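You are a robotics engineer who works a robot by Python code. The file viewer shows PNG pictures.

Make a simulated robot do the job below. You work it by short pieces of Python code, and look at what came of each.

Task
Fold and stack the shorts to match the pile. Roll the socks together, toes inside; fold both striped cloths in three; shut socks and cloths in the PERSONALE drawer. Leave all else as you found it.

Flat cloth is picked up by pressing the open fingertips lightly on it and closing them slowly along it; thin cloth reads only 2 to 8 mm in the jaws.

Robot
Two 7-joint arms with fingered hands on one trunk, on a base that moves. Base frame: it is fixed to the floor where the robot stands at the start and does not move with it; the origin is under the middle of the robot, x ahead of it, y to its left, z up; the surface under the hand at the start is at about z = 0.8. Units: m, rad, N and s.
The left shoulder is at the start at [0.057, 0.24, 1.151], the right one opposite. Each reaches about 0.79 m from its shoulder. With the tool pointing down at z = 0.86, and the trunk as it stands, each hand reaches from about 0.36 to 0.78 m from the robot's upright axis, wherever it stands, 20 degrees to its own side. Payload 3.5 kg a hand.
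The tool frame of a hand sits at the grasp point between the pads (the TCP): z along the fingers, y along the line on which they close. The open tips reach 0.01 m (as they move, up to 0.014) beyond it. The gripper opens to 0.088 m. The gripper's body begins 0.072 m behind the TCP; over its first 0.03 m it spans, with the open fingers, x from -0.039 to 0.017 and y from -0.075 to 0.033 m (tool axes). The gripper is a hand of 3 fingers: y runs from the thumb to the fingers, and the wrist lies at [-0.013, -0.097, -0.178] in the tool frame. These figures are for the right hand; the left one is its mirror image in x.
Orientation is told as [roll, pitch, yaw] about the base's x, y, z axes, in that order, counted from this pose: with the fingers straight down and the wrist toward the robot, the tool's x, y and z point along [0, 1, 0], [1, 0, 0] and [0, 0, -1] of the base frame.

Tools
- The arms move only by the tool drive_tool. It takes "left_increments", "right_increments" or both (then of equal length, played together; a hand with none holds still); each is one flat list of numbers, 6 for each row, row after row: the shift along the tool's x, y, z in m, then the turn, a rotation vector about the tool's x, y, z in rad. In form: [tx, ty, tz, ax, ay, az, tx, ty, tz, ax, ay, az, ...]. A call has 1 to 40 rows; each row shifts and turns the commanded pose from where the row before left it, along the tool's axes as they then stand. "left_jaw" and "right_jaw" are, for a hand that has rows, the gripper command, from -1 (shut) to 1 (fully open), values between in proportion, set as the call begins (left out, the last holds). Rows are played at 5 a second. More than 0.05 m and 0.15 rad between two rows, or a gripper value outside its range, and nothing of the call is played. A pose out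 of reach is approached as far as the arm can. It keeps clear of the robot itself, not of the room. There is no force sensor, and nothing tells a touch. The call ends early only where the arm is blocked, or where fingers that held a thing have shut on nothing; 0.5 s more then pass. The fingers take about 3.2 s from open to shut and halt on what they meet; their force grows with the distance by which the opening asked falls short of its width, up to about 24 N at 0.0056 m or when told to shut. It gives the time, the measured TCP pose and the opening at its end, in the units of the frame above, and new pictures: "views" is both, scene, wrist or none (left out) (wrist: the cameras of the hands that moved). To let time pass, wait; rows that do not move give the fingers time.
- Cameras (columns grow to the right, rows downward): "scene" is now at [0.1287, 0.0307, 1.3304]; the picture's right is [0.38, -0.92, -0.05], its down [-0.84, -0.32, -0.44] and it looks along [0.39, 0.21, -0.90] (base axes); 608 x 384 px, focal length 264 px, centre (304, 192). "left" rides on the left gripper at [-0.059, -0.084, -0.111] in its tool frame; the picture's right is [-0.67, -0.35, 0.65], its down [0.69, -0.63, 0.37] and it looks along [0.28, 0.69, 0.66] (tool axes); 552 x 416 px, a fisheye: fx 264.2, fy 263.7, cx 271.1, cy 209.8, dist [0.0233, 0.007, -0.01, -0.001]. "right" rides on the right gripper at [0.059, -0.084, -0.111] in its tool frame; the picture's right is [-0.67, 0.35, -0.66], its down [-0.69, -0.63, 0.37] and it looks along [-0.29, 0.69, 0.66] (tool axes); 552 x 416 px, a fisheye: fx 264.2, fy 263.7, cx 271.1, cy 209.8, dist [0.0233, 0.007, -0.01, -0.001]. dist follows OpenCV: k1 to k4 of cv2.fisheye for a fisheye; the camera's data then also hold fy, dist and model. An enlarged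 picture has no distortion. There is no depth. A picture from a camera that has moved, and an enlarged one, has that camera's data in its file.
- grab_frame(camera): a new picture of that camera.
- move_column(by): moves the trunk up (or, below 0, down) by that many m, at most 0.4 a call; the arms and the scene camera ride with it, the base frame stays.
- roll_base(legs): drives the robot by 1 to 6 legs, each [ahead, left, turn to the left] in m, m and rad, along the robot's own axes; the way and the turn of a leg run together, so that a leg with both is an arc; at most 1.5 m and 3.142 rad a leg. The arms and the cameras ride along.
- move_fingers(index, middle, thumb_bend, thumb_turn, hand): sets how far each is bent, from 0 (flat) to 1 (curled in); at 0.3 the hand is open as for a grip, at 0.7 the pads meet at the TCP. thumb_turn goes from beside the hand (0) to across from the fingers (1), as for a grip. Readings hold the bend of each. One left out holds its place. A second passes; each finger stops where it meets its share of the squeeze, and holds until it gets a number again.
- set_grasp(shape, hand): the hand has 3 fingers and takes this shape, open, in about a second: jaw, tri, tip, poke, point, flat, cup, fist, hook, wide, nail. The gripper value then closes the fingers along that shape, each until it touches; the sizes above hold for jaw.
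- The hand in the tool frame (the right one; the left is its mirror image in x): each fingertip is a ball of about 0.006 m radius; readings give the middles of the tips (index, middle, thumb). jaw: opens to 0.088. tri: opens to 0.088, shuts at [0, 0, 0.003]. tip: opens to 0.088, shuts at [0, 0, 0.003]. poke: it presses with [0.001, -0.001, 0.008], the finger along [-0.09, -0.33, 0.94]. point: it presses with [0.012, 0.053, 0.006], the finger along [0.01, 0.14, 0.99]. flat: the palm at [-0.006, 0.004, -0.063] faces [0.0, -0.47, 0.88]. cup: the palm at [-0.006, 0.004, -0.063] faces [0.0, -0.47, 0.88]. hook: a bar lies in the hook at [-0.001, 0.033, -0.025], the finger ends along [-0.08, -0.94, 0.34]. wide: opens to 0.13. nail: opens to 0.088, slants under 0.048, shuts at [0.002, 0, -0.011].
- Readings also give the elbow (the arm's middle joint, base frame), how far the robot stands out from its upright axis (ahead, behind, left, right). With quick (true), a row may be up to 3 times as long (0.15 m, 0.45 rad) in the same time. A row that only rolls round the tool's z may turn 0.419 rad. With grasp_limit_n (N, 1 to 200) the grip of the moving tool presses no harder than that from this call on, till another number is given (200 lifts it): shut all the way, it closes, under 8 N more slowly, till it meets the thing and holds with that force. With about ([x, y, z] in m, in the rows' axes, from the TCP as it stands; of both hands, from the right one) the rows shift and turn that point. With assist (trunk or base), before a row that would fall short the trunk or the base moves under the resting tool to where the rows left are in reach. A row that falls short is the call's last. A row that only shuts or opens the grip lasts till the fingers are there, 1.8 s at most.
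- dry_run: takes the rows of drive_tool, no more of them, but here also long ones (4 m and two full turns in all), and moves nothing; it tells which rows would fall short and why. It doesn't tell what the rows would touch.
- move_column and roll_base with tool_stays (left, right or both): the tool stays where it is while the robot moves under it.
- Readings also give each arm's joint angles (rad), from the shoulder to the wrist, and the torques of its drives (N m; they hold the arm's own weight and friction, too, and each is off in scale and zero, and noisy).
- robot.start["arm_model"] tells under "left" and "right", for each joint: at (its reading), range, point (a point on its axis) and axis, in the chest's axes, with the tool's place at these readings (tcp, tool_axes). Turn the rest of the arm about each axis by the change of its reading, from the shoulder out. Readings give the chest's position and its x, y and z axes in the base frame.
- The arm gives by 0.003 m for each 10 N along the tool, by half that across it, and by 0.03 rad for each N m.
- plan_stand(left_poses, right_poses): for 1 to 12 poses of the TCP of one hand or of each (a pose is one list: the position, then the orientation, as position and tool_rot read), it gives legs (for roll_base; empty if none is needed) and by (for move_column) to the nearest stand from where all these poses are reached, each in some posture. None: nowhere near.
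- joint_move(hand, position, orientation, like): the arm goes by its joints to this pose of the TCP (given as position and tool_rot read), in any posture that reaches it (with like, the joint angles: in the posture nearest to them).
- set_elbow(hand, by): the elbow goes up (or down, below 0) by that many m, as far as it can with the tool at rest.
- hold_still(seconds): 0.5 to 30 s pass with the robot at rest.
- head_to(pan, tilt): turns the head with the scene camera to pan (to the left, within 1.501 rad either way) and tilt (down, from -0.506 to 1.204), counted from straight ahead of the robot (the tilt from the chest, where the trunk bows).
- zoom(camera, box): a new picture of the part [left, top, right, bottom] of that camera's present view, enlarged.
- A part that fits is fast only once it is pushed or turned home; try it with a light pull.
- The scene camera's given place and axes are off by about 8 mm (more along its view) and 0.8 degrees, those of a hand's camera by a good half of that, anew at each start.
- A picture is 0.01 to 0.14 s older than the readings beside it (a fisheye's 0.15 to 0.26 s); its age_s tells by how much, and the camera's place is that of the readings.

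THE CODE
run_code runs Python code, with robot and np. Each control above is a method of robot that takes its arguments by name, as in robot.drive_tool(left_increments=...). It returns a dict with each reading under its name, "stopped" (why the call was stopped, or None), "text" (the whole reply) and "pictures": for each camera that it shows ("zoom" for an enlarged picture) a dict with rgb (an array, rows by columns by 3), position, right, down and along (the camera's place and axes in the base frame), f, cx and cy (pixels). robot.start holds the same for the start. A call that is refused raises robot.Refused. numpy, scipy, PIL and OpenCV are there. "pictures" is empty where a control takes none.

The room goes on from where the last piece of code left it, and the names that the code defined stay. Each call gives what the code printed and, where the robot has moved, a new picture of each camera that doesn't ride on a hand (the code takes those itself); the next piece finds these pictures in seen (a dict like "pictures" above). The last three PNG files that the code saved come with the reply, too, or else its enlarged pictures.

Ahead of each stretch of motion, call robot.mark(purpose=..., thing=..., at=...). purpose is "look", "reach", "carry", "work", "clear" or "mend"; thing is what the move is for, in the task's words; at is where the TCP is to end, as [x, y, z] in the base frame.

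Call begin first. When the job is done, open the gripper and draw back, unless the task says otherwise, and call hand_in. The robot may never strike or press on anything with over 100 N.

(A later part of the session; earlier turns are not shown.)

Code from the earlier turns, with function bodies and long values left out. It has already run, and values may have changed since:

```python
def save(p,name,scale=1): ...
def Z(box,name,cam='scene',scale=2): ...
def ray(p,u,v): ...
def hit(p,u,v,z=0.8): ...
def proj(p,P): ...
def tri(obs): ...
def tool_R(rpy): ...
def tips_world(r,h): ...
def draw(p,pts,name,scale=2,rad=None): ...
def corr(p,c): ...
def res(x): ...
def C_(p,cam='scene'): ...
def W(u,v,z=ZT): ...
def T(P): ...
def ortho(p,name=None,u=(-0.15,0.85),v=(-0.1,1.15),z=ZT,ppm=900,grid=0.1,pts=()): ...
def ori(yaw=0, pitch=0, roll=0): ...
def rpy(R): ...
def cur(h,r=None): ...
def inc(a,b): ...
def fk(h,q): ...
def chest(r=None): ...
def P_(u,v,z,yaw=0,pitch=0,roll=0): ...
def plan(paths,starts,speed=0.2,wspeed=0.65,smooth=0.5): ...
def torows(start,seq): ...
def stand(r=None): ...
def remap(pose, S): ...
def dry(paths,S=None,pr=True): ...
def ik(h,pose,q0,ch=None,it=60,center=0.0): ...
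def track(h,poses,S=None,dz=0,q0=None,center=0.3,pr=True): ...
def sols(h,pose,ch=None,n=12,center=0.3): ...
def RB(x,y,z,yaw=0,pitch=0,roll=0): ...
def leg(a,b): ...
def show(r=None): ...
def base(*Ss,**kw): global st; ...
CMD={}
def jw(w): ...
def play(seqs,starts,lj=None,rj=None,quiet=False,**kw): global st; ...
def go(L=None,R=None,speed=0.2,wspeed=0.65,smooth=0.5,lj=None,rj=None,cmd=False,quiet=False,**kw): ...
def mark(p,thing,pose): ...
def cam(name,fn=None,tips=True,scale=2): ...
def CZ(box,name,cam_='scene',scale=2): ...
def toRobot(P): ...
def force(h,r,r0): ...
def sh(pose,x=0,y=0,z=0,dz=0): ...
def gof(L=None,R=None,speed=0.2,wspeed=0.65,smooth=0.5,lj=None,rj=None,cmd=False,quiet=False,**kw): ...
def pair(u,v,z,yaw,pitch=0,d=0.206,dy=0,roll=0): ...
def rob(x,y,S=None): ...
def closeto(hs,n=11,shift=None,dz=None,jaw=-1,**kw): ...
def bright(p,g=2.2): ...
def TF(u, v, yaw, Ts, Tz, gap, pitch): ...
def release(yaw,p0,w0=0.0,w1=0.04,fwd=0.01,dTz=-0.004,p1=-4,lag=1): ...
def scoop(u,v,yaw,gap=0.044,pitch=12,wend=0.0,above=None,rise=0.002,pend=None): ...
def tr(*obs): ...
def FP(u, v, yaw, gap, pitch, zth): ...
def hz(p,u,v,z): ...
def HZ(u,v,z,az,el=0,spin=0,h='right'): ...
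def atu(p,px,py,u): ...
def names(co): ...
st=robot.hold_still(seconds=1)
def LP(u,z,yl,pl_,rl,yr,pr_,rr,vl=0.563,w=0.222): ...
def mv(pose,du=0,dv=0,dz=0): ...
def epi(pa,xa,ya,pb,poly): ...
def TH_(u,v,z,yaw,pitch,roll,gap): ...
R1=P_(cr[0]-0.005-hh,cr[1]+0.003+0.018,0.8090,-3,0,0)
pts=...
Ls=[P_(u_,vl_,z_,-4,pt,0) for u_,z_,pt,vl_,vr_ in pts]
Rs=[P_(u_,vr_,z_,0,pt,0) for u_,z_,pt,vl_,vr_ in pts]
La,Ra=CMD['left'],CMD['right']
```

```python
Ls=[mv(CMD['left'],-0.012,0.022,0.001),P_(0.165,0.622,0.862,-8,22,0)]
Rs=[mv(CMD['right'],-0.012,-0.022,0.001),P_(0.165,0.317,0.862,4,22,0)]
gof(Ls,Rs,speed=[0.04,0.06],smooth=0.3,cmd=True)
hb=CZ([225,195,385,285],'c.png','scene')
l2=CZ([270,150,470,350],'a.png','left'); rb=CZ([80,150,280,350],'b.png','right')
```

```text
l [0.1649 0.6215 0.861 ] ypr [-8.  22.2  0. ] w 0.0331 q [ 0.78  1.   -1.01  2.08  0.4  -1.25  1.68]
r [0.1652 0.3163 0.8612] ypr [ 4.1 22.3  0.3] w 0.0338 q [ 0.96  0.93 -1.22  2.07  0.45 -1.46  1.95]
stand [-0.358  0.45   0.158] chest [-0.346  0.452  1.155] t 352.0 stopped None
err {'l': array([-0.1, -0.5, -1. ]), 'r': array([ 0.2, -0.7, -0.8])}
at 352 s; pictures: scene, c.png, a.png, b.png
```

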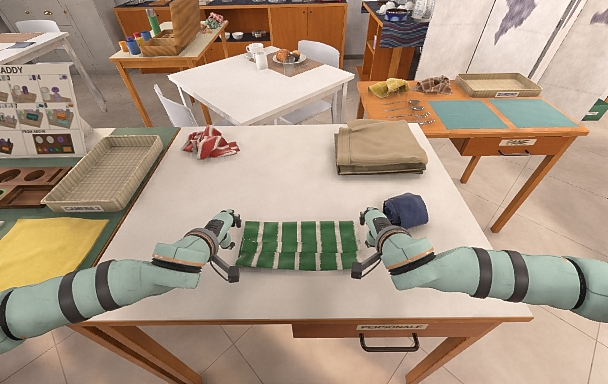

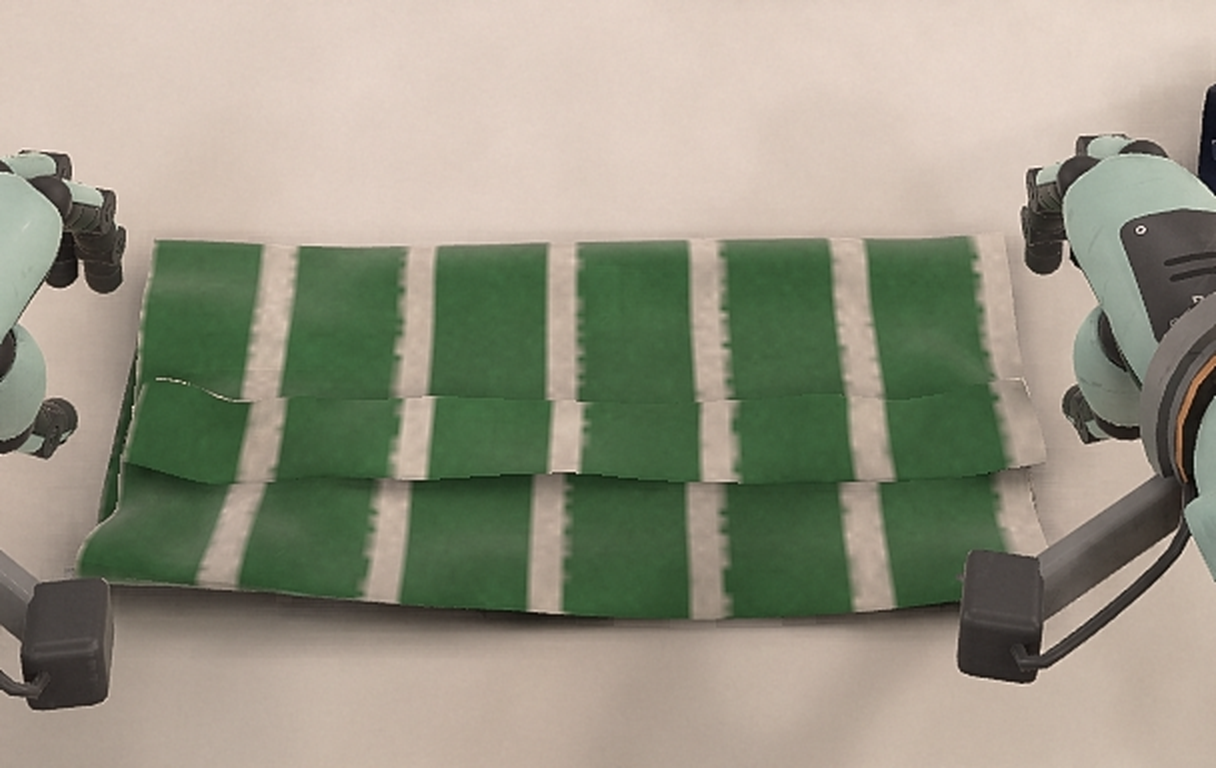

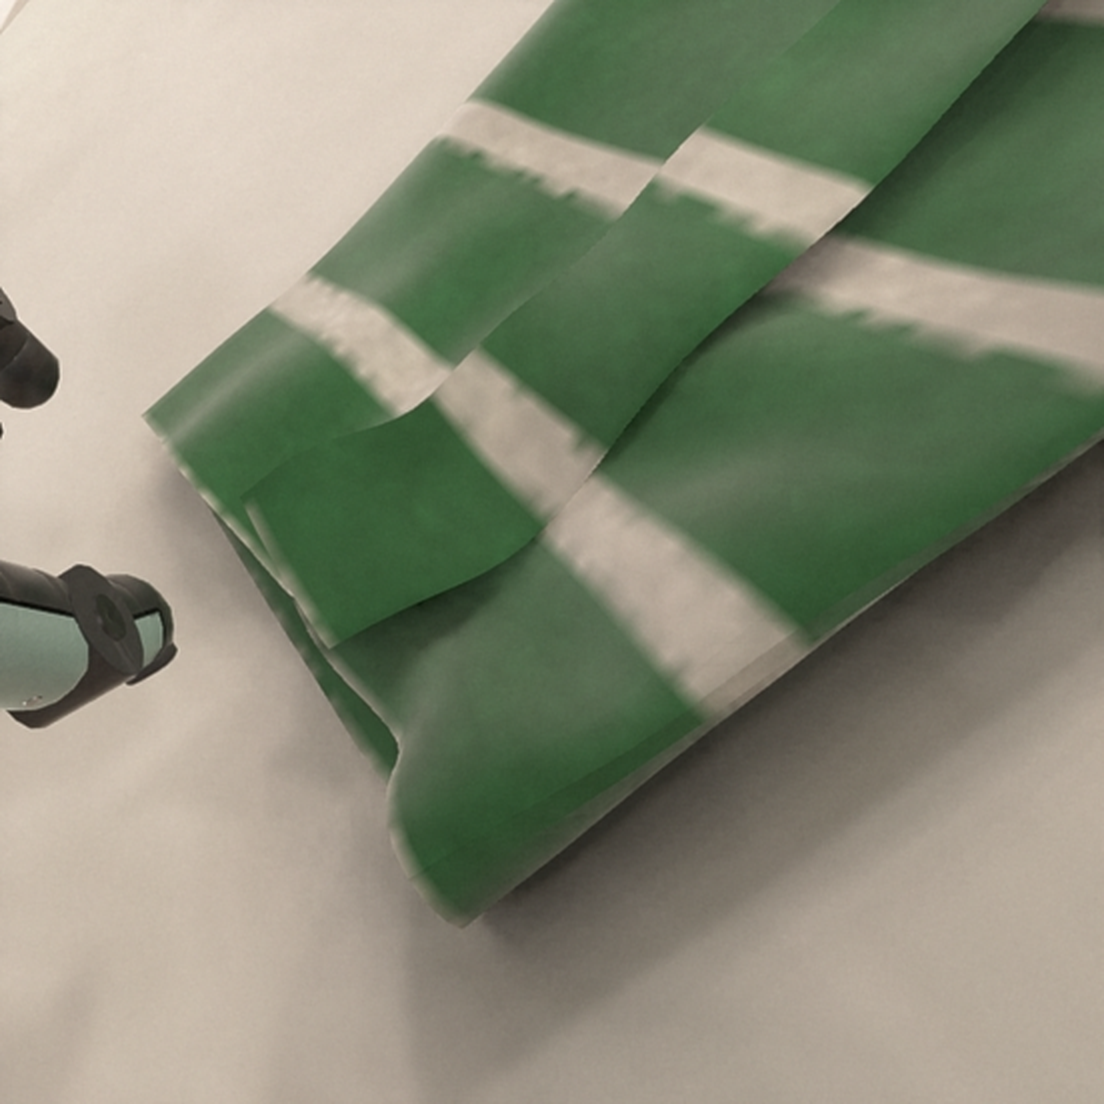

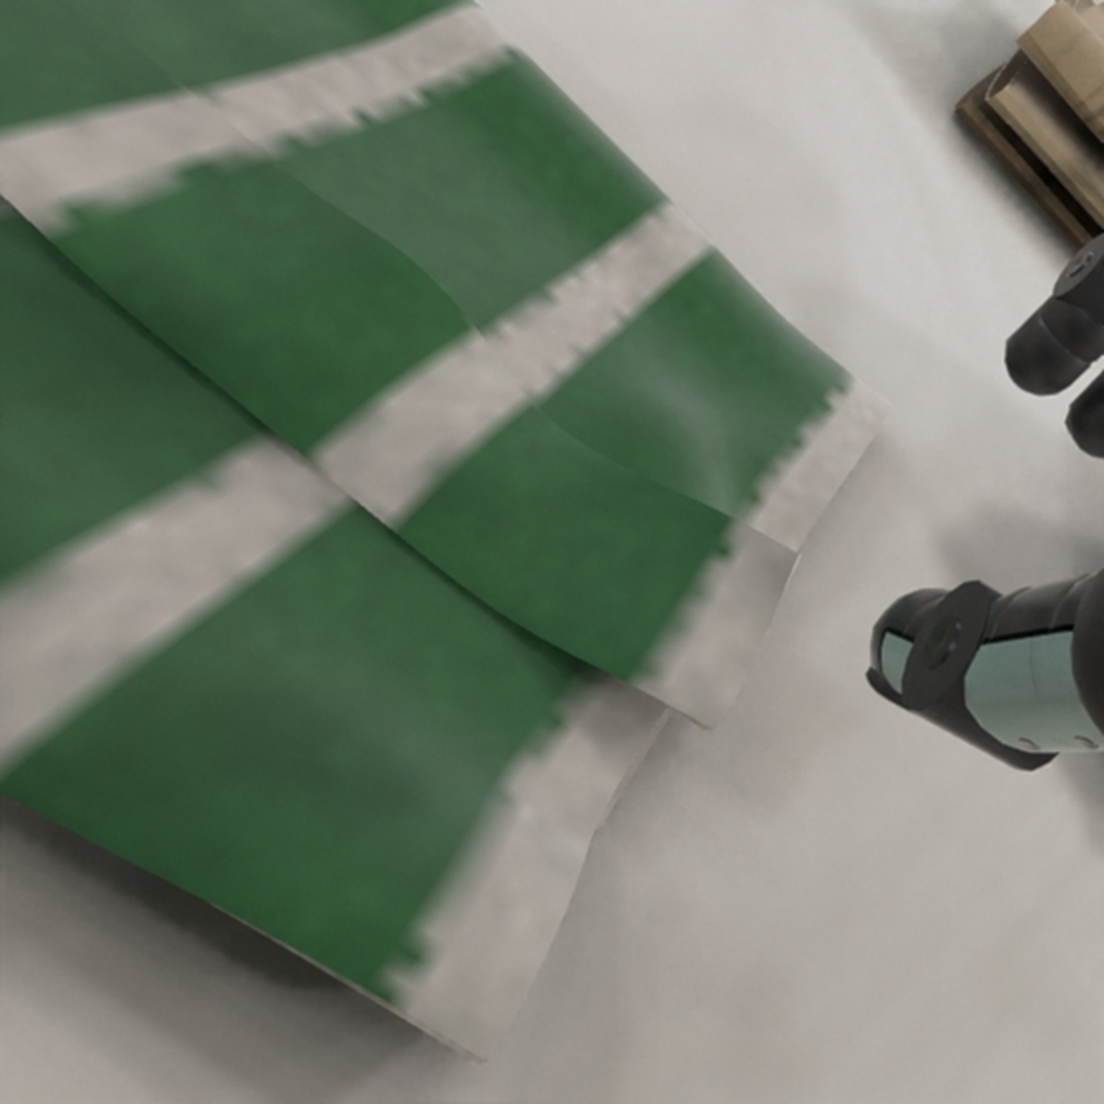

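```python
print('L corner',tr((l2,245,497),(hb,155,380)),'L crease end',tr((l2,332,648),(hb,125,463)))
print('s1 edge',tr((l2,432,397),(hb,247,402)),tr((l2,478,347),(hb,287,398)),'s1 crease',tr((l2,545,528),(hb,237,481)))
print('s2 edge',tr((l2,700,127),(hb,432,396)),'s2 crease',tr((l2,872,187),(hb,430,479)))
print('R corner',tr((rb,797,552),(hb,1024,379)),'R crease end',tr((rb,708,727),(hb,1046,462)))
print('s5 edge',tr((rb,527,403),(hb,885,395)),'s5 crease',tr((rb,395,530),(hb,893,481)))
print('fold2 L',tr((l2,143,415),(hb,156,240)),'fold2 R',tr((rb,888,410),(hb,1004,233)),'fold1 L',tr((l2,465,927),(hb,78,570)))
for q in [(370,390),(325,345)]: print('main s1',epi(l2,*q,hb,[(262,245),(252,330),(242,400)]))
for q in [(580,370),(650,310)]: print('main s5',epi(rb,*q,hb,[(865,238),(875,320),(880,395)]))
```

```text
L corner (array([0.174, 0.603, 0.828]), array([0.0019, 0.0019])) L crease end (array([0.15 , 0.61 , 0.818]), array([0.0009, 0.0009]))
s1 edge (array([0.172, 0.574, 0.818]), array([0.0003, 0.0003])) (array([0.177, 0.562, 0.814]), array([0.0008, 0.0008])) s1 crease (array([0.155, 0.577, 0.8  ]), array([0.0008, 0.0008]))
s2 edge (array([0.178, 0.515, 0.812]), array([0.0005, 0.0005])) s2 crease (array([0.152, 0.514, 0.806]), array([0.0011, 0.0011]))
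R corner (array([0.174, 0.325, 0.823]), array([0.0007, 0.0007])) R crease end (array([0.152, 0.319, 0.81 ]), array([0.0005, 0.0005]))
s5 edge (array([0.181, 0.367, 0.805]), array([0.001, 0.001])) s5 crease (array([0.151, 0.366, 0.802]), array([0.0004, 0.0004]))
fold2 L (array([0.244, 0.616, 0.813]), array([0.0007, 0.0007])) fold2 R (array([0.248, 0.318, 0.806]), array([0.0003, 0.0003])) fold1 L (array([0.141, 0.632, 0.769]), array([0., 0.]))
main s1 (0.0, array([0.205, 0.579, 0.802]))
main s1 (0.0002, array([0.219, 0.578, 0.807]))
main s5 (0.0002, array([0.199, 0.367, 0.8  ]))
main s5 (0.0002, array([0.218, 0.366, 0.804]))
at 352 s; pictures: none, as the robot has not moved
```

```python
ps=cam('scene','s.png'); pl=cam('left','l.png'); pr_=cam('right','r.png')
show()
```

```text
l [0.1649 0.6215 0.861 ] ypr [-8.  22.2  0. ] w 0.0331 q [ 0.78  1.   -1.01  2.08  0.4  -1.25  1.68]
r [0.1652 0.3163 0.8612] ypr [ 4.1 22.3  0.3] w 0.0338 q [ 0.96  0.93 -1.22  2.07  0.45 -1.46  1.95]
stand [-0.358  0.45   0.158] chest [-0.346  0.452  1.155] t 352.0 stopped None
at 352 s; pictures: s.png, l.png, r.png
```

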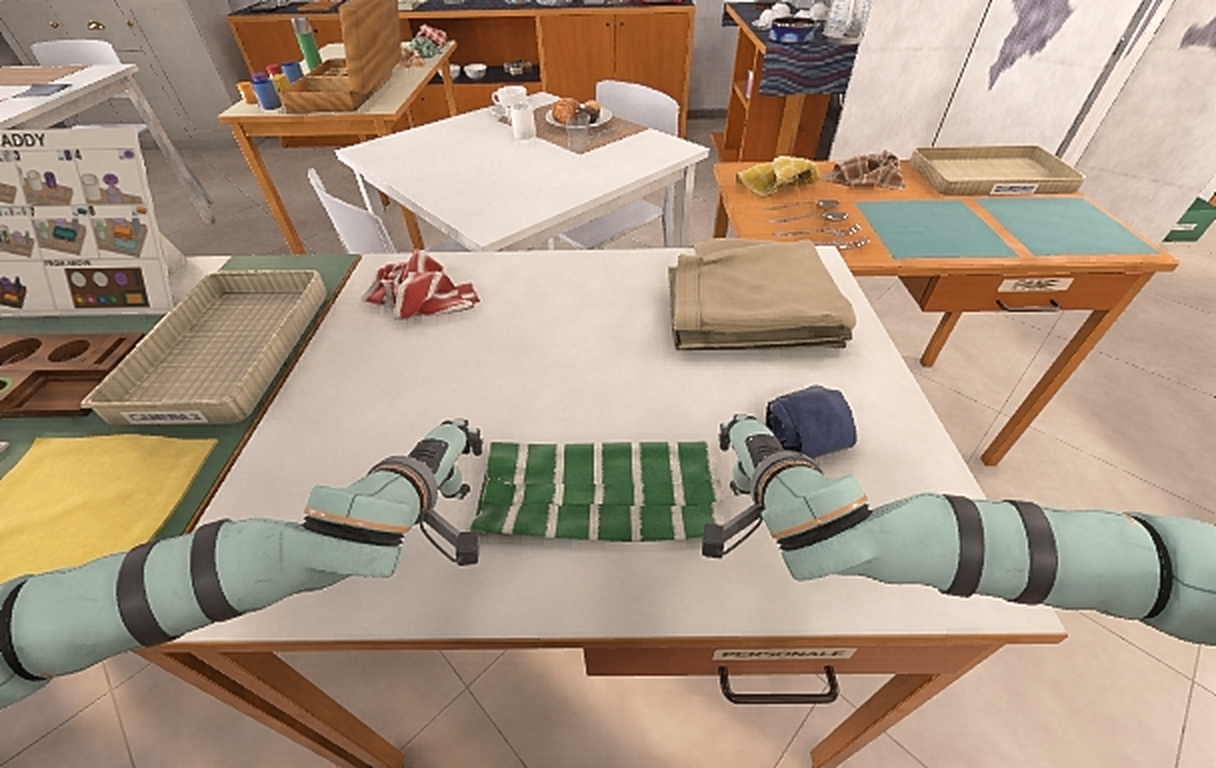

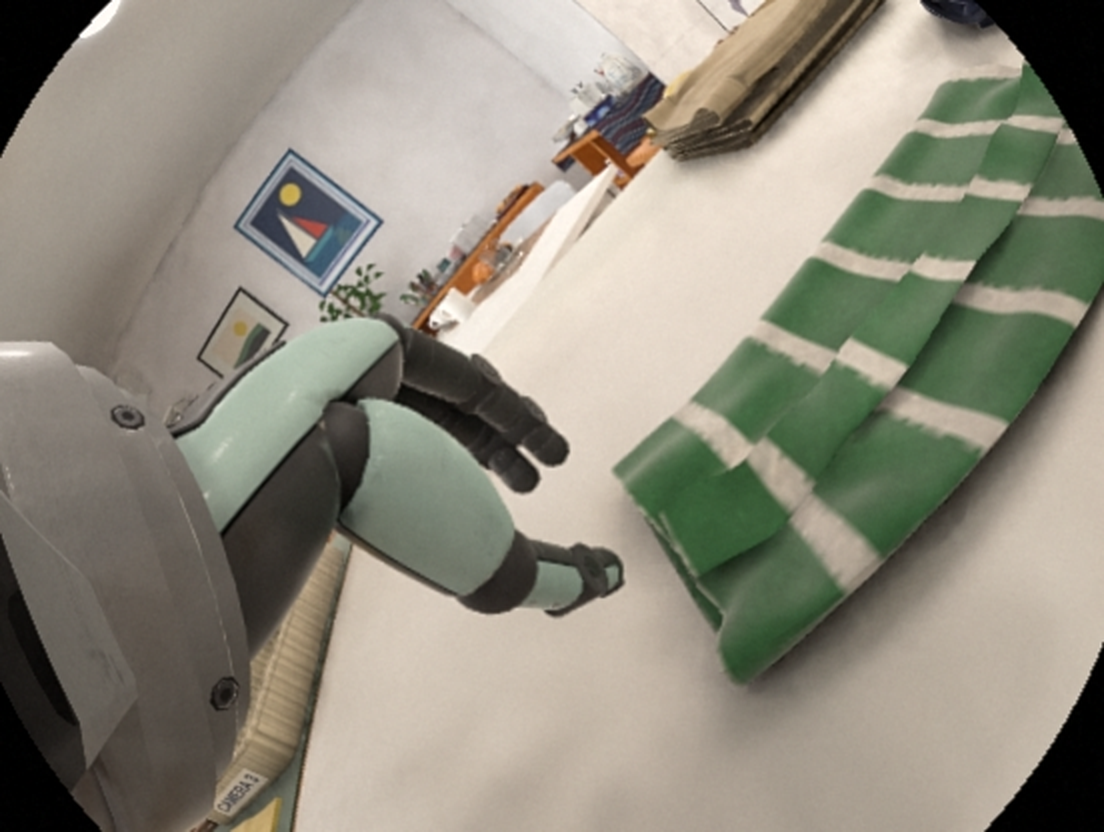

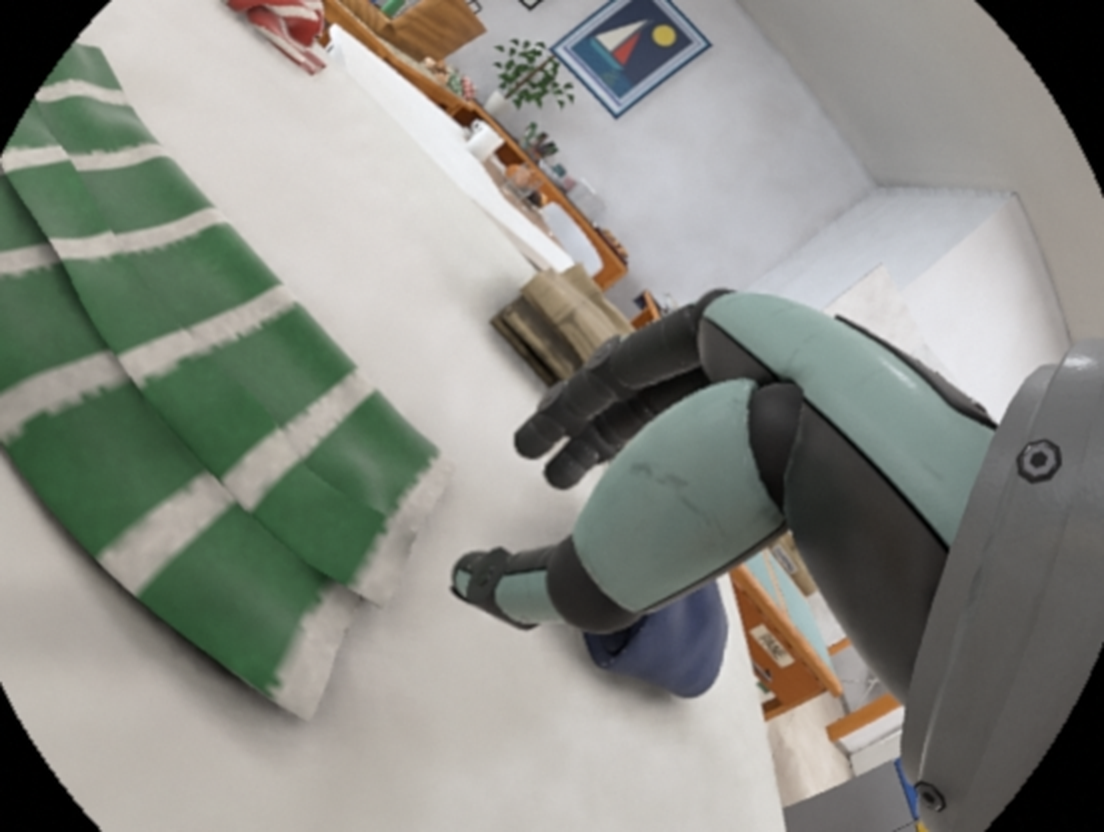

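```python
zl=CZ([295,215,415,305],'zl.png','left')
zr=CZ([110,220,230,310],'zr.png','right')
zs=CZ([228,205,372,285],'zs.png','scene')
print(zl['rgb'].shape,zs['rgb'].shape)
```

```text
(552, 552, 3) (384, 608, 3)
at 352 s; pictures: zl.png, zr.png, zs.png
```

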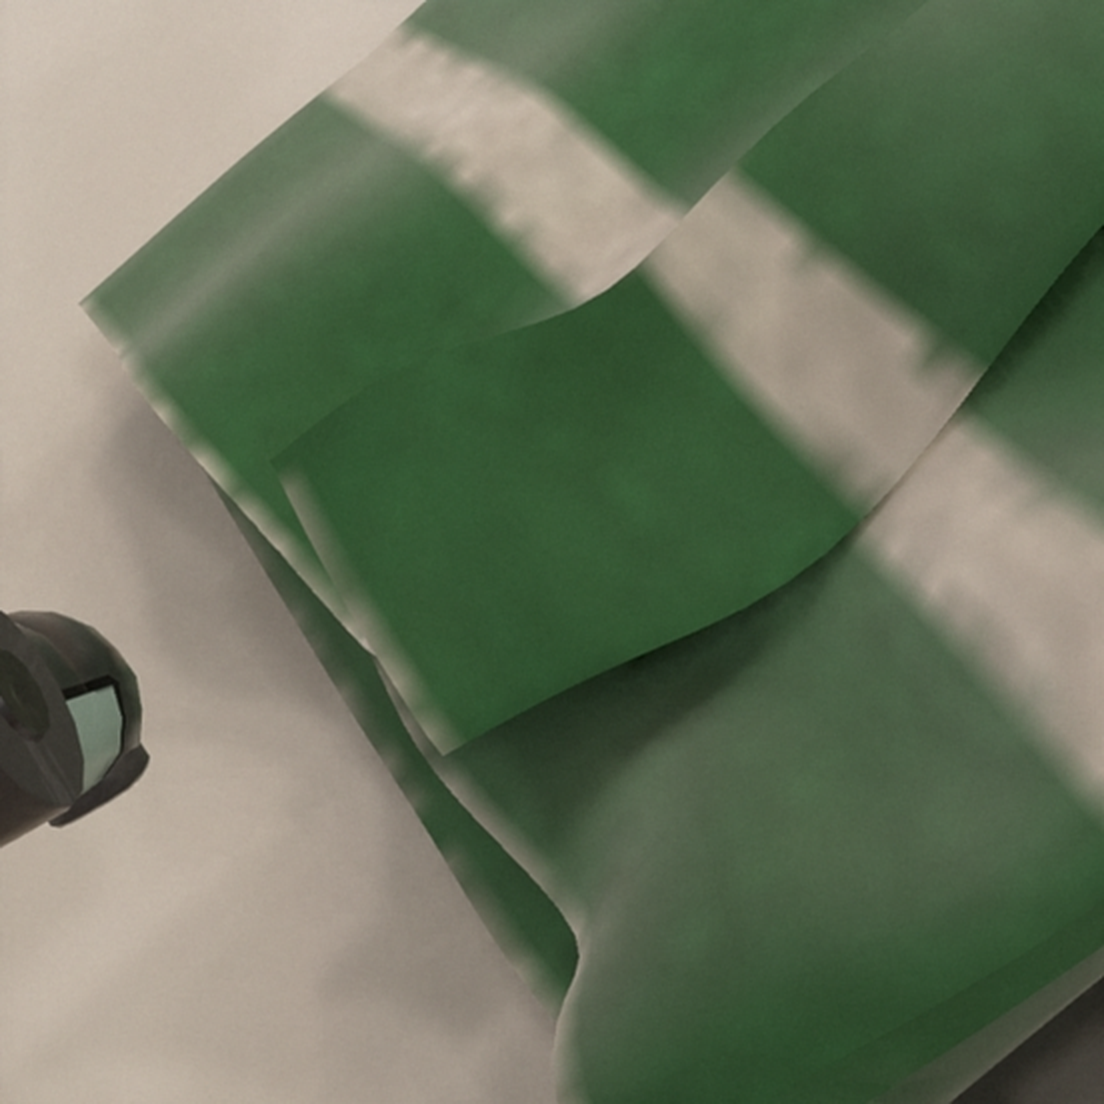

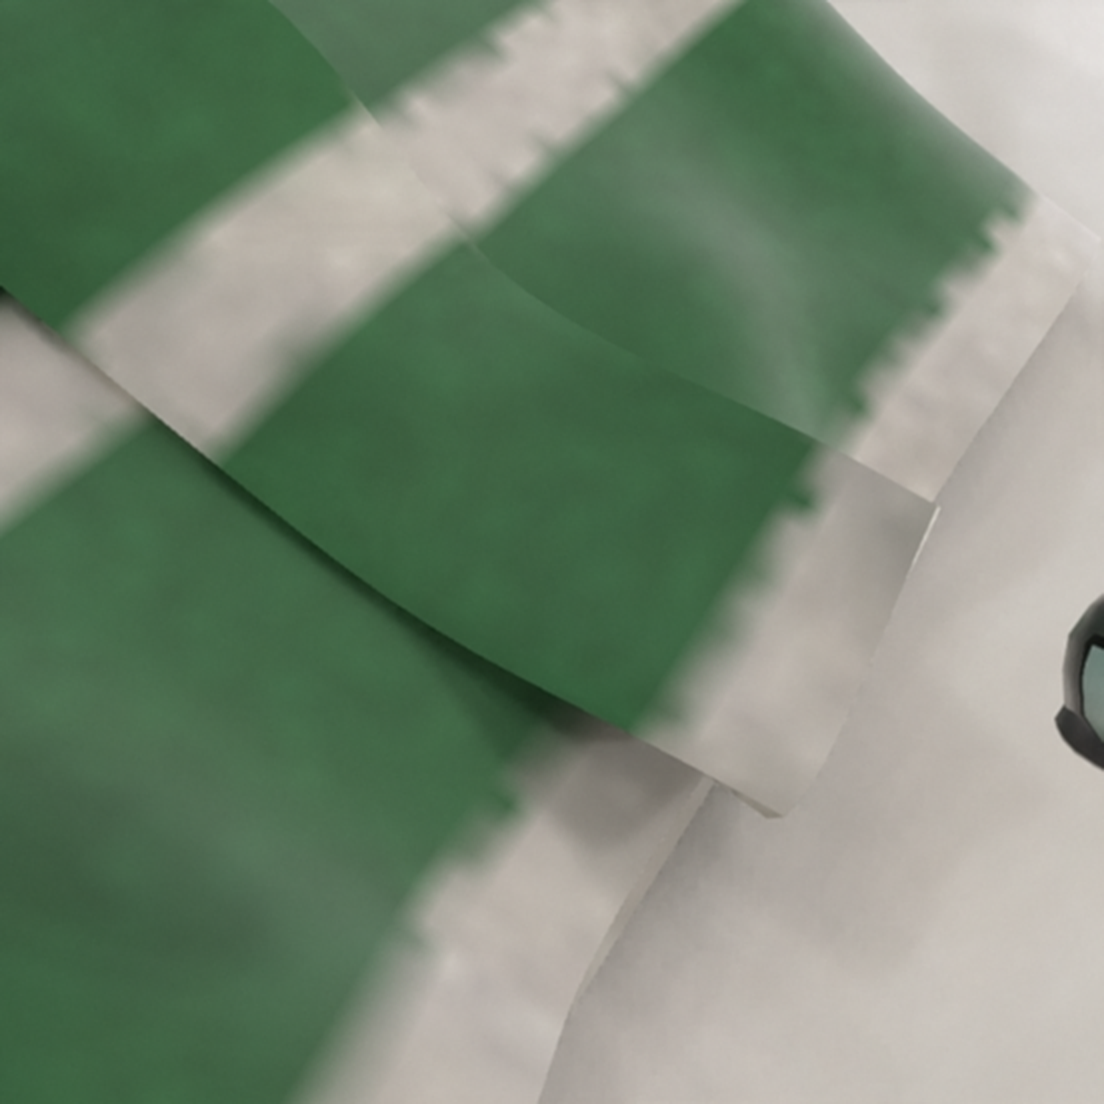

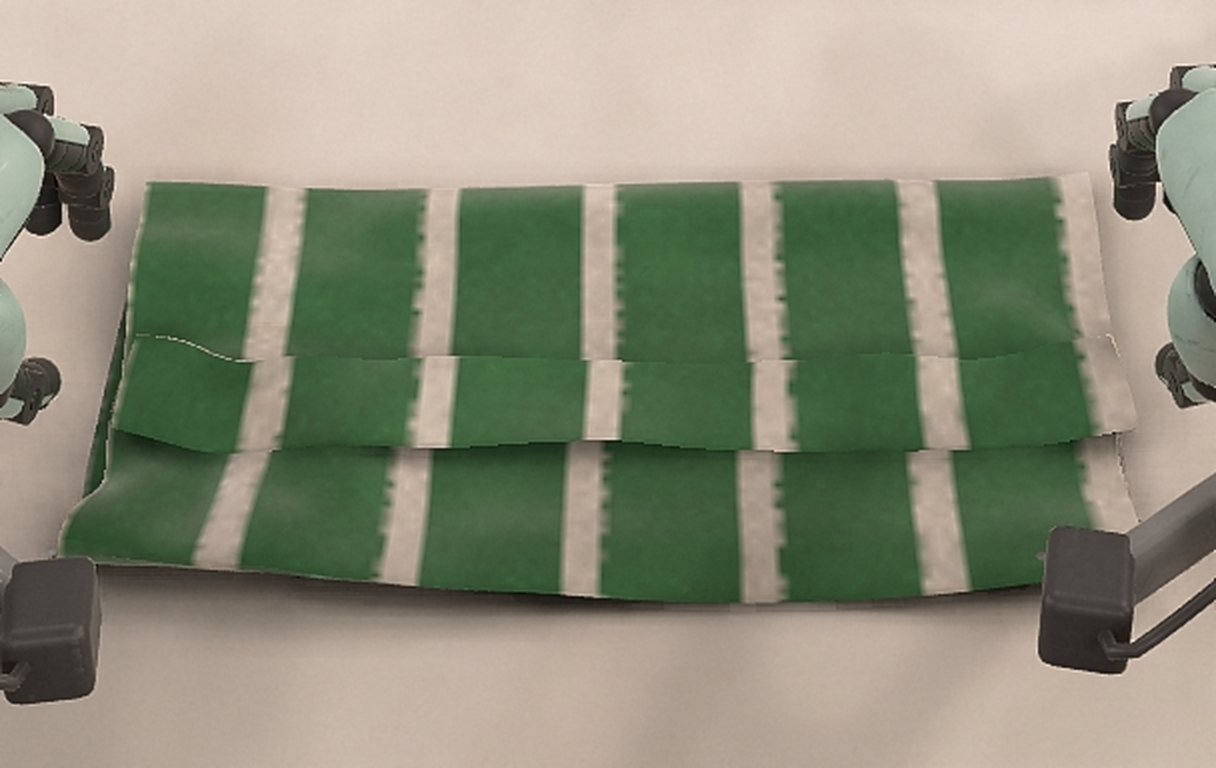

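```python
print('L corner',tr((zl,272,460),(zs,137,337)),'stripe',tr((zl,640,262),(zs,252,360)),tr((zl,738,165),(zs,289,357)))
print('L crease',tr((zl,445,753),(zs,113,430)),tr((zl,860,520),(zs,237,450)),'farfold',tr((zl,82,303),(zs,148,182)))
print('R corner',tr((zr,940,507),(zs,1112,335)),tr((zr,818,440),(zs,1077,338)),tr((zr,465,238),(zs,957,356)))
print('R crease',tr((zr,775,818),(zs,1137,427)),tr((zr,635,735),(zs,1092,437)),tr((zr,222,463),(zs,968,448)),'farfold',tr((zr,1098,240),(zs,1088,172)))
for yw in (0,15,30,45):
  for pt in (-30,-40):
    print(yw,pt,dry({'left':[P_(0.19,0.615,0.87,yw/2,0),P_(0.19,0.61,0.83,yw,pt),P_(0.16,0.595,0.825,yw,pt)],'right':[P_(0.19,0.32,0.87,-yw/2,0),P_(0.19,0.32,0.83,-yw,pt),P_(0.16,0.335,0.825,-yw,pt)]},pr=False)[:300])
print(st['text'][:1800])
```

```text
L corner (array([0.172, 0.604, 0.831]), array([0.0009, 0.0009])) stripe (array([0.174, 0.573, 0.817]), array([0.0005, 0.0005])) (array([0.175, 0.562, 0.816]), array([0.0001, 0.0001]))
L crease (array([0.149, 0.61 , 0.819]), array([0.001, 0.001])) (array([0.154, 0.577, 0.801]), array([0.0008, 0.0008])) farfold (array([0.244, 0.616, 0.813]), array([0.0008, 0.0008]))
R corner (array([0.175, 0.324, 0.822]), array([0.0003, 0.0003])) (array([0.178, 0.334, 0.817]), array([0.001, 0.001])) (array([0.18 , 0.367, 0.806]), array([0.0002, 0.0002]))
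R crease (array([0.154, 0.318, 0.808]), array([0.0003, 0.0003])) (array([0.148, 0.332, 0.812]), array([0., 0.])) (array([0.151, 0.366, 0.802]), array([0.0002, 0.0002])) farfold (array([0.248, 0.319, 0.807]), array([0.0002, 0.0002]))
0 -30 every row is in reach
0 -40 every row is in reach
15 -30 every row is in reach
15 -40 every row is in reach
30 -30 every row is in reach
30 -40 every row is in reach
45 -30 every row is in reach
45 -40 every row is in reach
time: 352.0
left_position: [0.3149, 0.452, 0.861]
left_tool_rot: [0.0, -0.388, 0.185]
left_grip_width: 0.0331
left_shape: jaw
left_bend: [0.55, 0.55, 0.56, 1.0]
left_fingertips: [[-0.0053, 0.0233, 0.0029], [0.0093, 0.0229, 0.0027], [-0.0001, -0.0233, 0.0035]]
left_joint angles: [0.778, 0.997, -1.007, 2.08, 0.405, -1.255, 1.679]
left_joint torques: [9.98, 5.62, 4.78, 2.55, -0.42, 0.04, -0.04]
left_elbow: [-0.054, 0.628, 1.025]
right_position: [0.4124, 0.1628, 0.8612]
right_tool_rot: [0.005, -0.389, 0.396]
right_grip_width: 0.0338
right_shape: jaw
right_bend: [0.55, 0.54, 0.56, 1.0]
right_fingertips: [[0.0049, 0.0231, 0.0021], [-0.0107, 0.0236, 0.0041], [0.0006, -0.0238, 0.002]]
right_joint angles: [0.965, 0.932, -1.216, 2.068, 0.45, -1.459, 1.946]
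right_joint torques: [11.0, 5.65, 6.11, 2.57, -0.54, -0.24, 0.08]
right_elbow: [0.267, -0.194, 1.042]
left joints allow a turn about the tool's z of: [5.411, -1.92]
right joints allow a turn about the tool's z of: [1.745, -5.76]
trunk travel left (down, up): [-0.232, 0.223]
robot x, y, heading: [-0.1256, 0.1225, 0.327]
stands out: [0.57, 0.26, 0.52, 0.49]
chest position: [-0.1154, 0.128, 1.1548]
chest axes: [[0.9382, 0.3187, -0.135], [-0.3216, 0.9469, -0.0002], [0.1278, 0.0436, 0.9908]]
head pan, tilt: [0.0, 0.621]
at 352 s; pictures: scene
```

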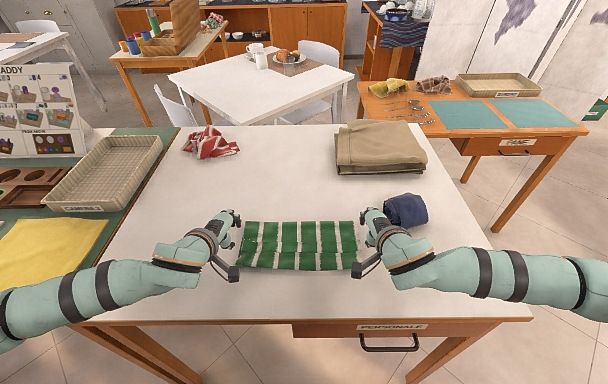

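```python
def FM(h,u,v,z,yaw,pitch,roll=0,gap=0.034):
    R=ori(yaw,pitch,roll); sx=-0.002 if h=='right' else 0.002
    return (W(u,v,z)-R@np.array([sx,(gap+0.012)/2,0.003]),R)
L1=FM('left',0.196,0.617,0.819,28,-38); R1=FM('right',0.198,0.312,0.814,-22,-38)
Lm=FM('left',0.197,0.620,0.848,22,-28); Rm=FM('right',0.198,0.314,0.845,-17,-28)
mark('mend','green striped cloth: turned-back hem',R1)
gof([Lm,L1],[Rm,R1],speed=0.12,cmd=True)
pl=cam('left','l.png'); pr_=cam('right','r.png'); zs=CZ([215,190,385,290],'zs.png','scene')
```

```text
l [0.1834 0.6074 0.8345] ypr [ 27.8 -38.   -0.3] w 0.0331 q [ 1.17  0.68 -0.98  1.24  1.82 -1.86  1.8 ]
r [0.1841 0.3197 0.8301] ypr [-21.6 -37.8   0.1] w 0.0338 q [ 1.25  0.65 -1.12  1.2   1.84 -1.77  1.7 ]
stand [-0.358  0.45   0.158] chest [-0.345  0.451  1.155] t 354.8 stopped None
err {'l': array([ 0.9, -0.2, -1. ]), 'r': array([ 0.4, -0.3, -0.4])}
at 355 s; pictures: scene, l.png, r.png, zs.png
```

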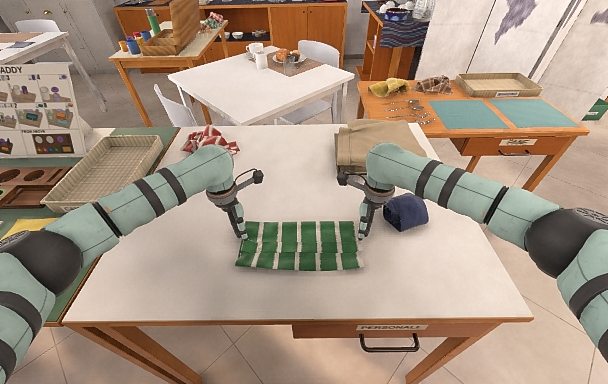

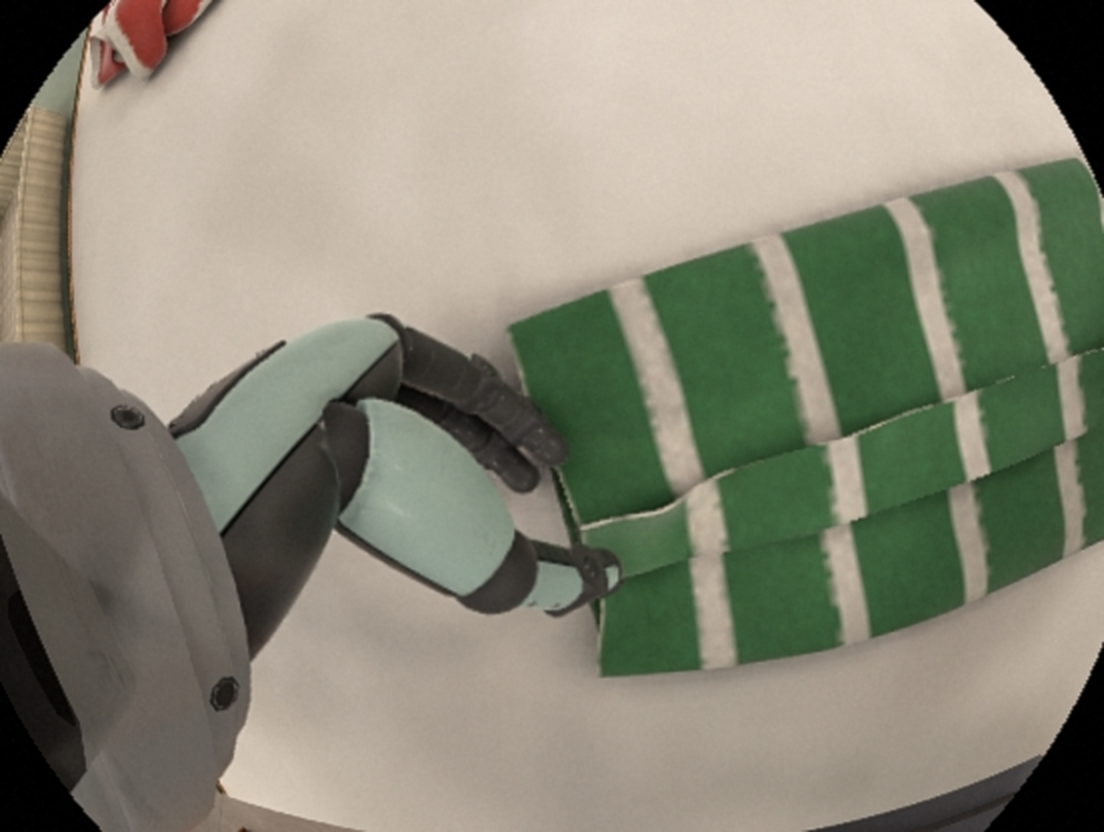

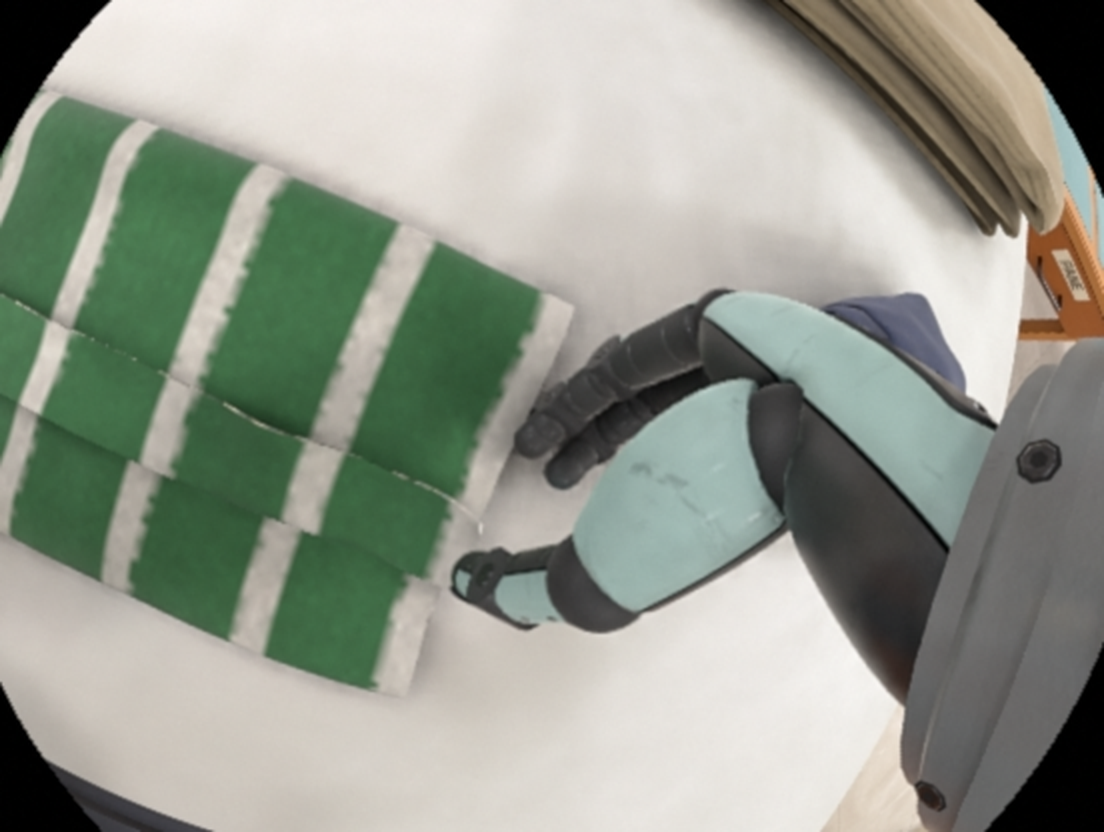

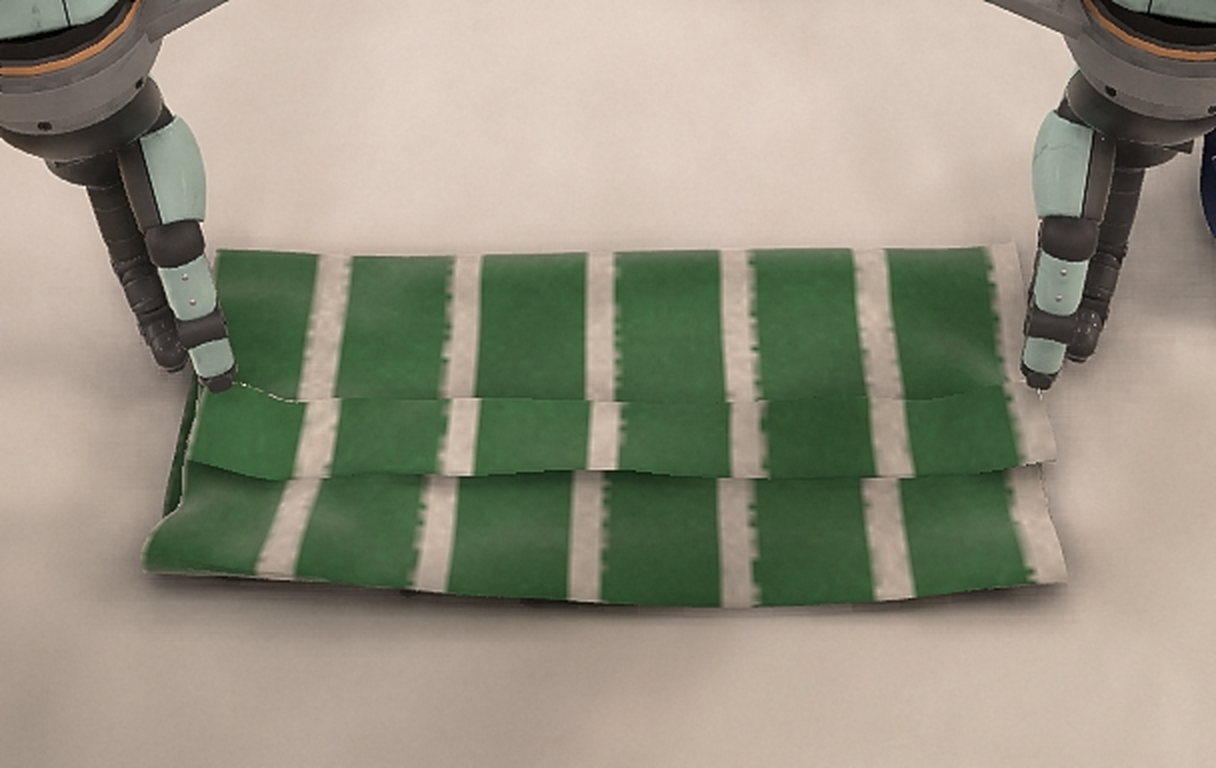

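```python
zl2=CZ([250,205,360,295],'zl.png','left')
zr2=CZ([190,205,300,295],'zr.png','right')
for h,p in (('left',zl2),('right',zr2)):
    print(h,[T(x).round(4) for x in tips_world(h)])
print(np.array(proj(zl2,W(0.172,0.604,0.831)))*2,np.array(proj(zr2,W(0.175,0.324,0.822)))*2)
```

```text
Traceback (most recent call last):
  File "code153", line 4, in <module>
    print(h,[T(x).round(4) for x in tips_world(h)])
                                    ~~~~~~~~~~^^^
TypeError: tips_world() missing 1 required positional argument: 'h'
at 355 s; pictures: zl.png, zr.png
```

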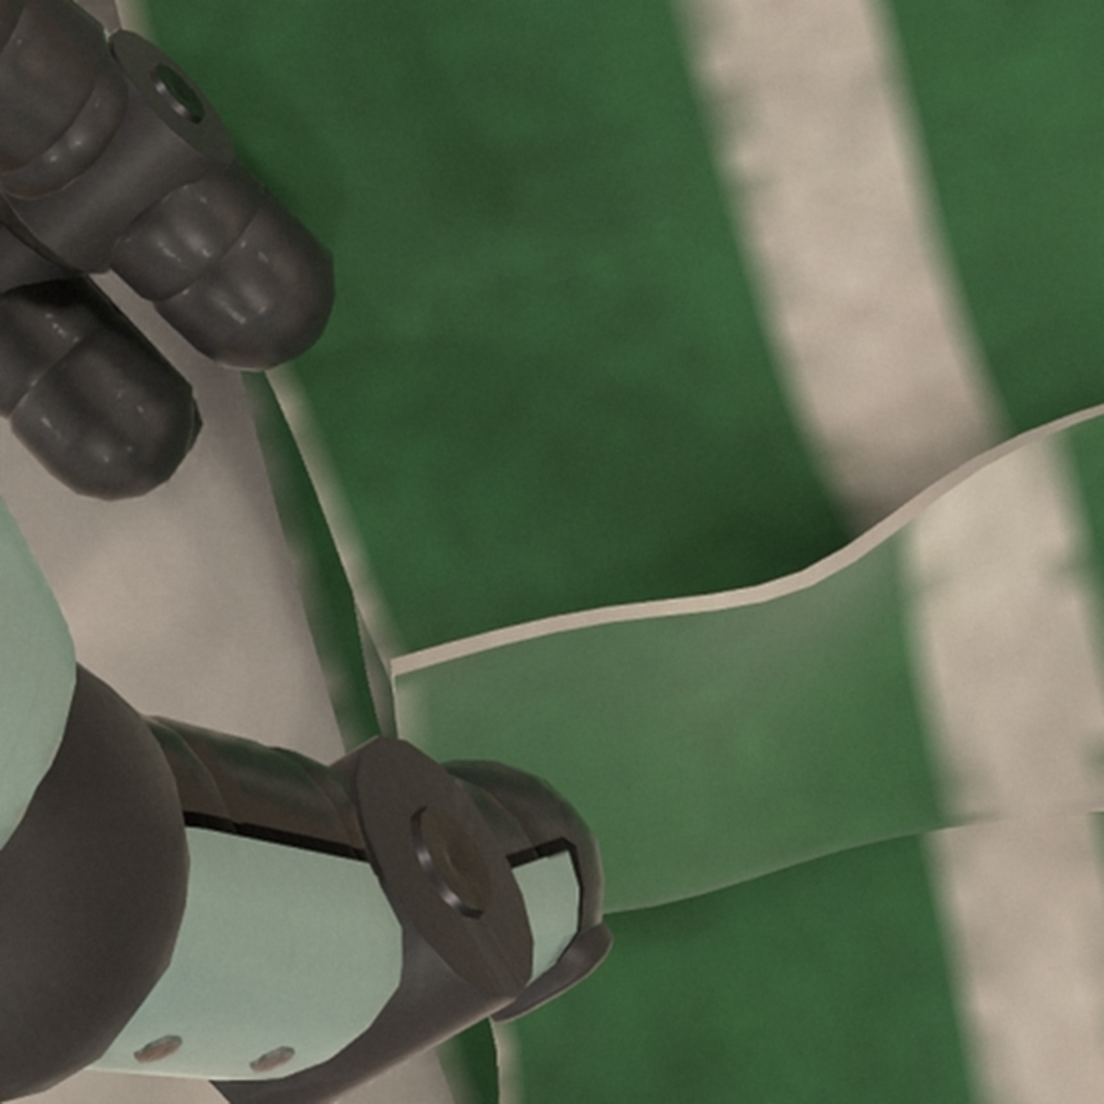

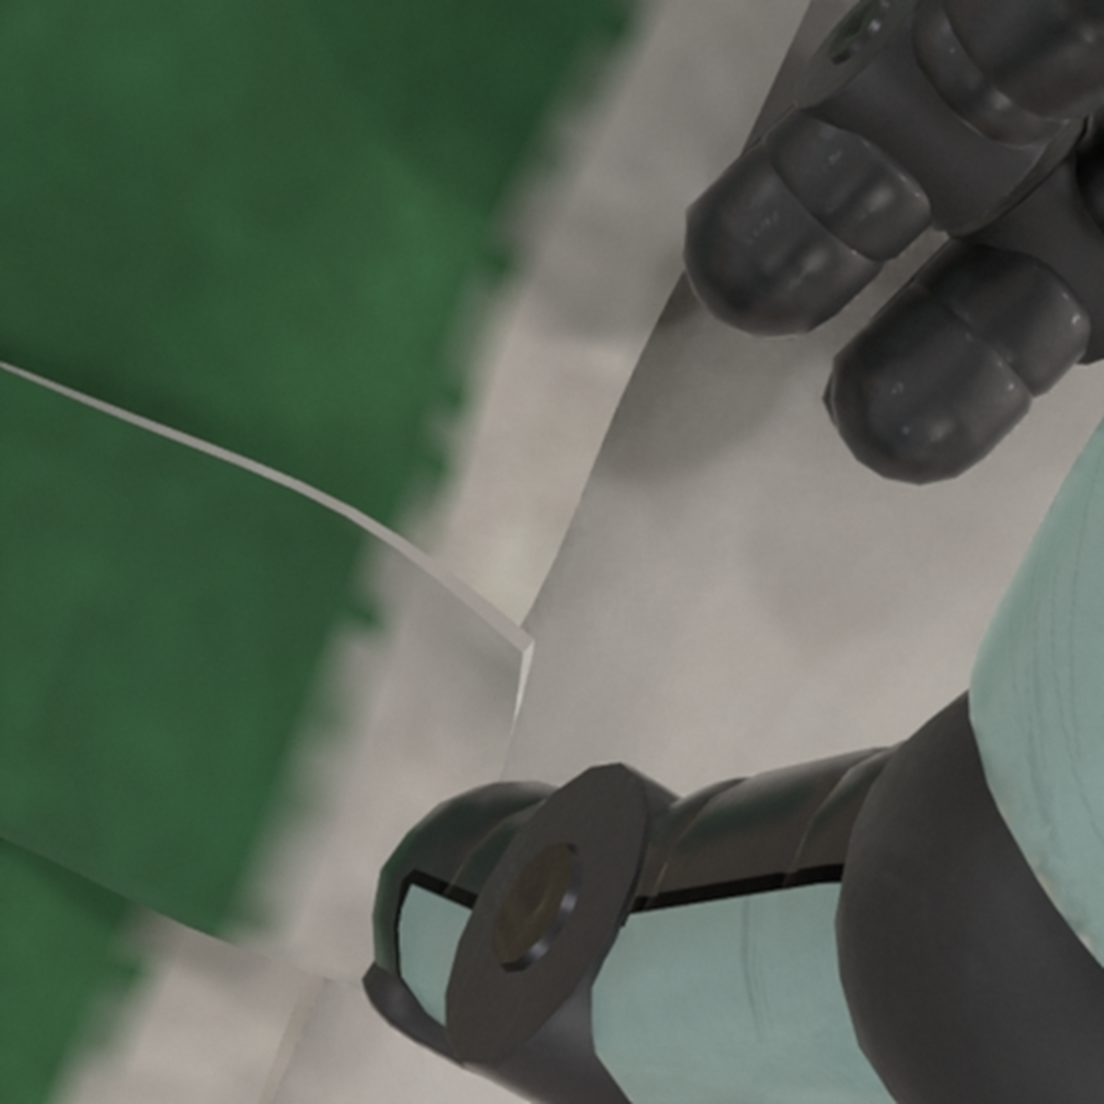

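```python
print('L corner',tr((zl,272,460),(zl2,393,668)),'stripe',tr((zl,640,262),(zl2,905,522)),'under',tr((zl,580,303),(zl2,835,490)))
print('R corner',tr((zr,940,507),(zr2,530,645)),tr((zr,818,440),(zr2,370,527)))
print([T(x).round(4) for x in tips_world(st,'left')]); print([T(x).round(4) for x in tips_world(st,'right')])
print('index L', hz(zl2,258,295,0.819),'index R',hz(zr2,765,255,0.814))
print('layer edge L',hz(zl2,330,530,0.81),hz(zl2,330,530,0.815),' R',hz(zr2,585,490,0.805))
```

```text
L corner (array([0.176, 0.606, 0.828]), array([0.0001, 0.0001])) stripe (array([0.175, 0.574, 0.816]), array([0.0001, 0.0001])) under (array([0.178, 0.578, 0.815]), array([0.0009, 0.0009]))
R corner (array([0.176, 0.325, 0.822]), array([0.0002, 0.0002])) (array([0.178, 0.335, 0.817]), array([0.0001, 0.0001]))
[array([0.2006, 0.6104, 0.8179]), array([0.1936, 0.6232, 0.8182]), array([0.1653, 0.5977, 0.8461])]
[array([0.2017, 0.318 , 0.8143]), array([0.1952, 0.3038, 0.8124]), array([0.1657, 0.3276, 0.8431])]
index L [0.2   0.61  0.819] index R [0.202 0.318 0.814]
layer edge L [0.182 0.613 0.81 ] [0.183 0.611 0.815]  R [0.183 0.32  0.805]
at 355 s; pictures: none, as the robot has not moved
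```

```python
La=FM('left',0.174,0.606,0.8185,28,-38); Ra=FM('right',0.174,0.321,0.8125,-22,-38)
Lb=FM('left',0.168,0.597,0.822,28,-38); Rb=FM('right',0.169,0.332,0.817,-22,-38)
mark('mend','green striped cloth: turned-back hem',Rb)
gof([La,Lb],[Ra,Rb],speed=0.03,cmd=True,smooth=0.3)
zl2=CZ([220,185,360,305],'zl.png','left')
zr2=CZ([190,185,330,305],'zr.png','right'); zs=CZ([215,190,385,290],'zs.png','scene')
```

```text
l [0.1555 0.587  0.8375] ypr [ 27.8 -37.9  -0.3] w 0.0331 q [ 1.16  0.71 -1.01  1.4   1.83 -1.87  1.94]
r [0.1556 0.3394 0.8327] ypr [-21.6 -37.7   0.1] w 0.0338 q [ 1.24  0.68 -1.14  1.36  1.85 -1.77  1.84]
stand [-0.358  0.45   0.158] chest [-0.345  0.451  1.155] t 356.9 stopped None
err {'l': array([ 0.9, -0.6, -1. ]), 'r': array([ 0.9, -0.6, -0.8])}
at 357 s; pictures: scene, zl.png, zr.png, zs.png
```

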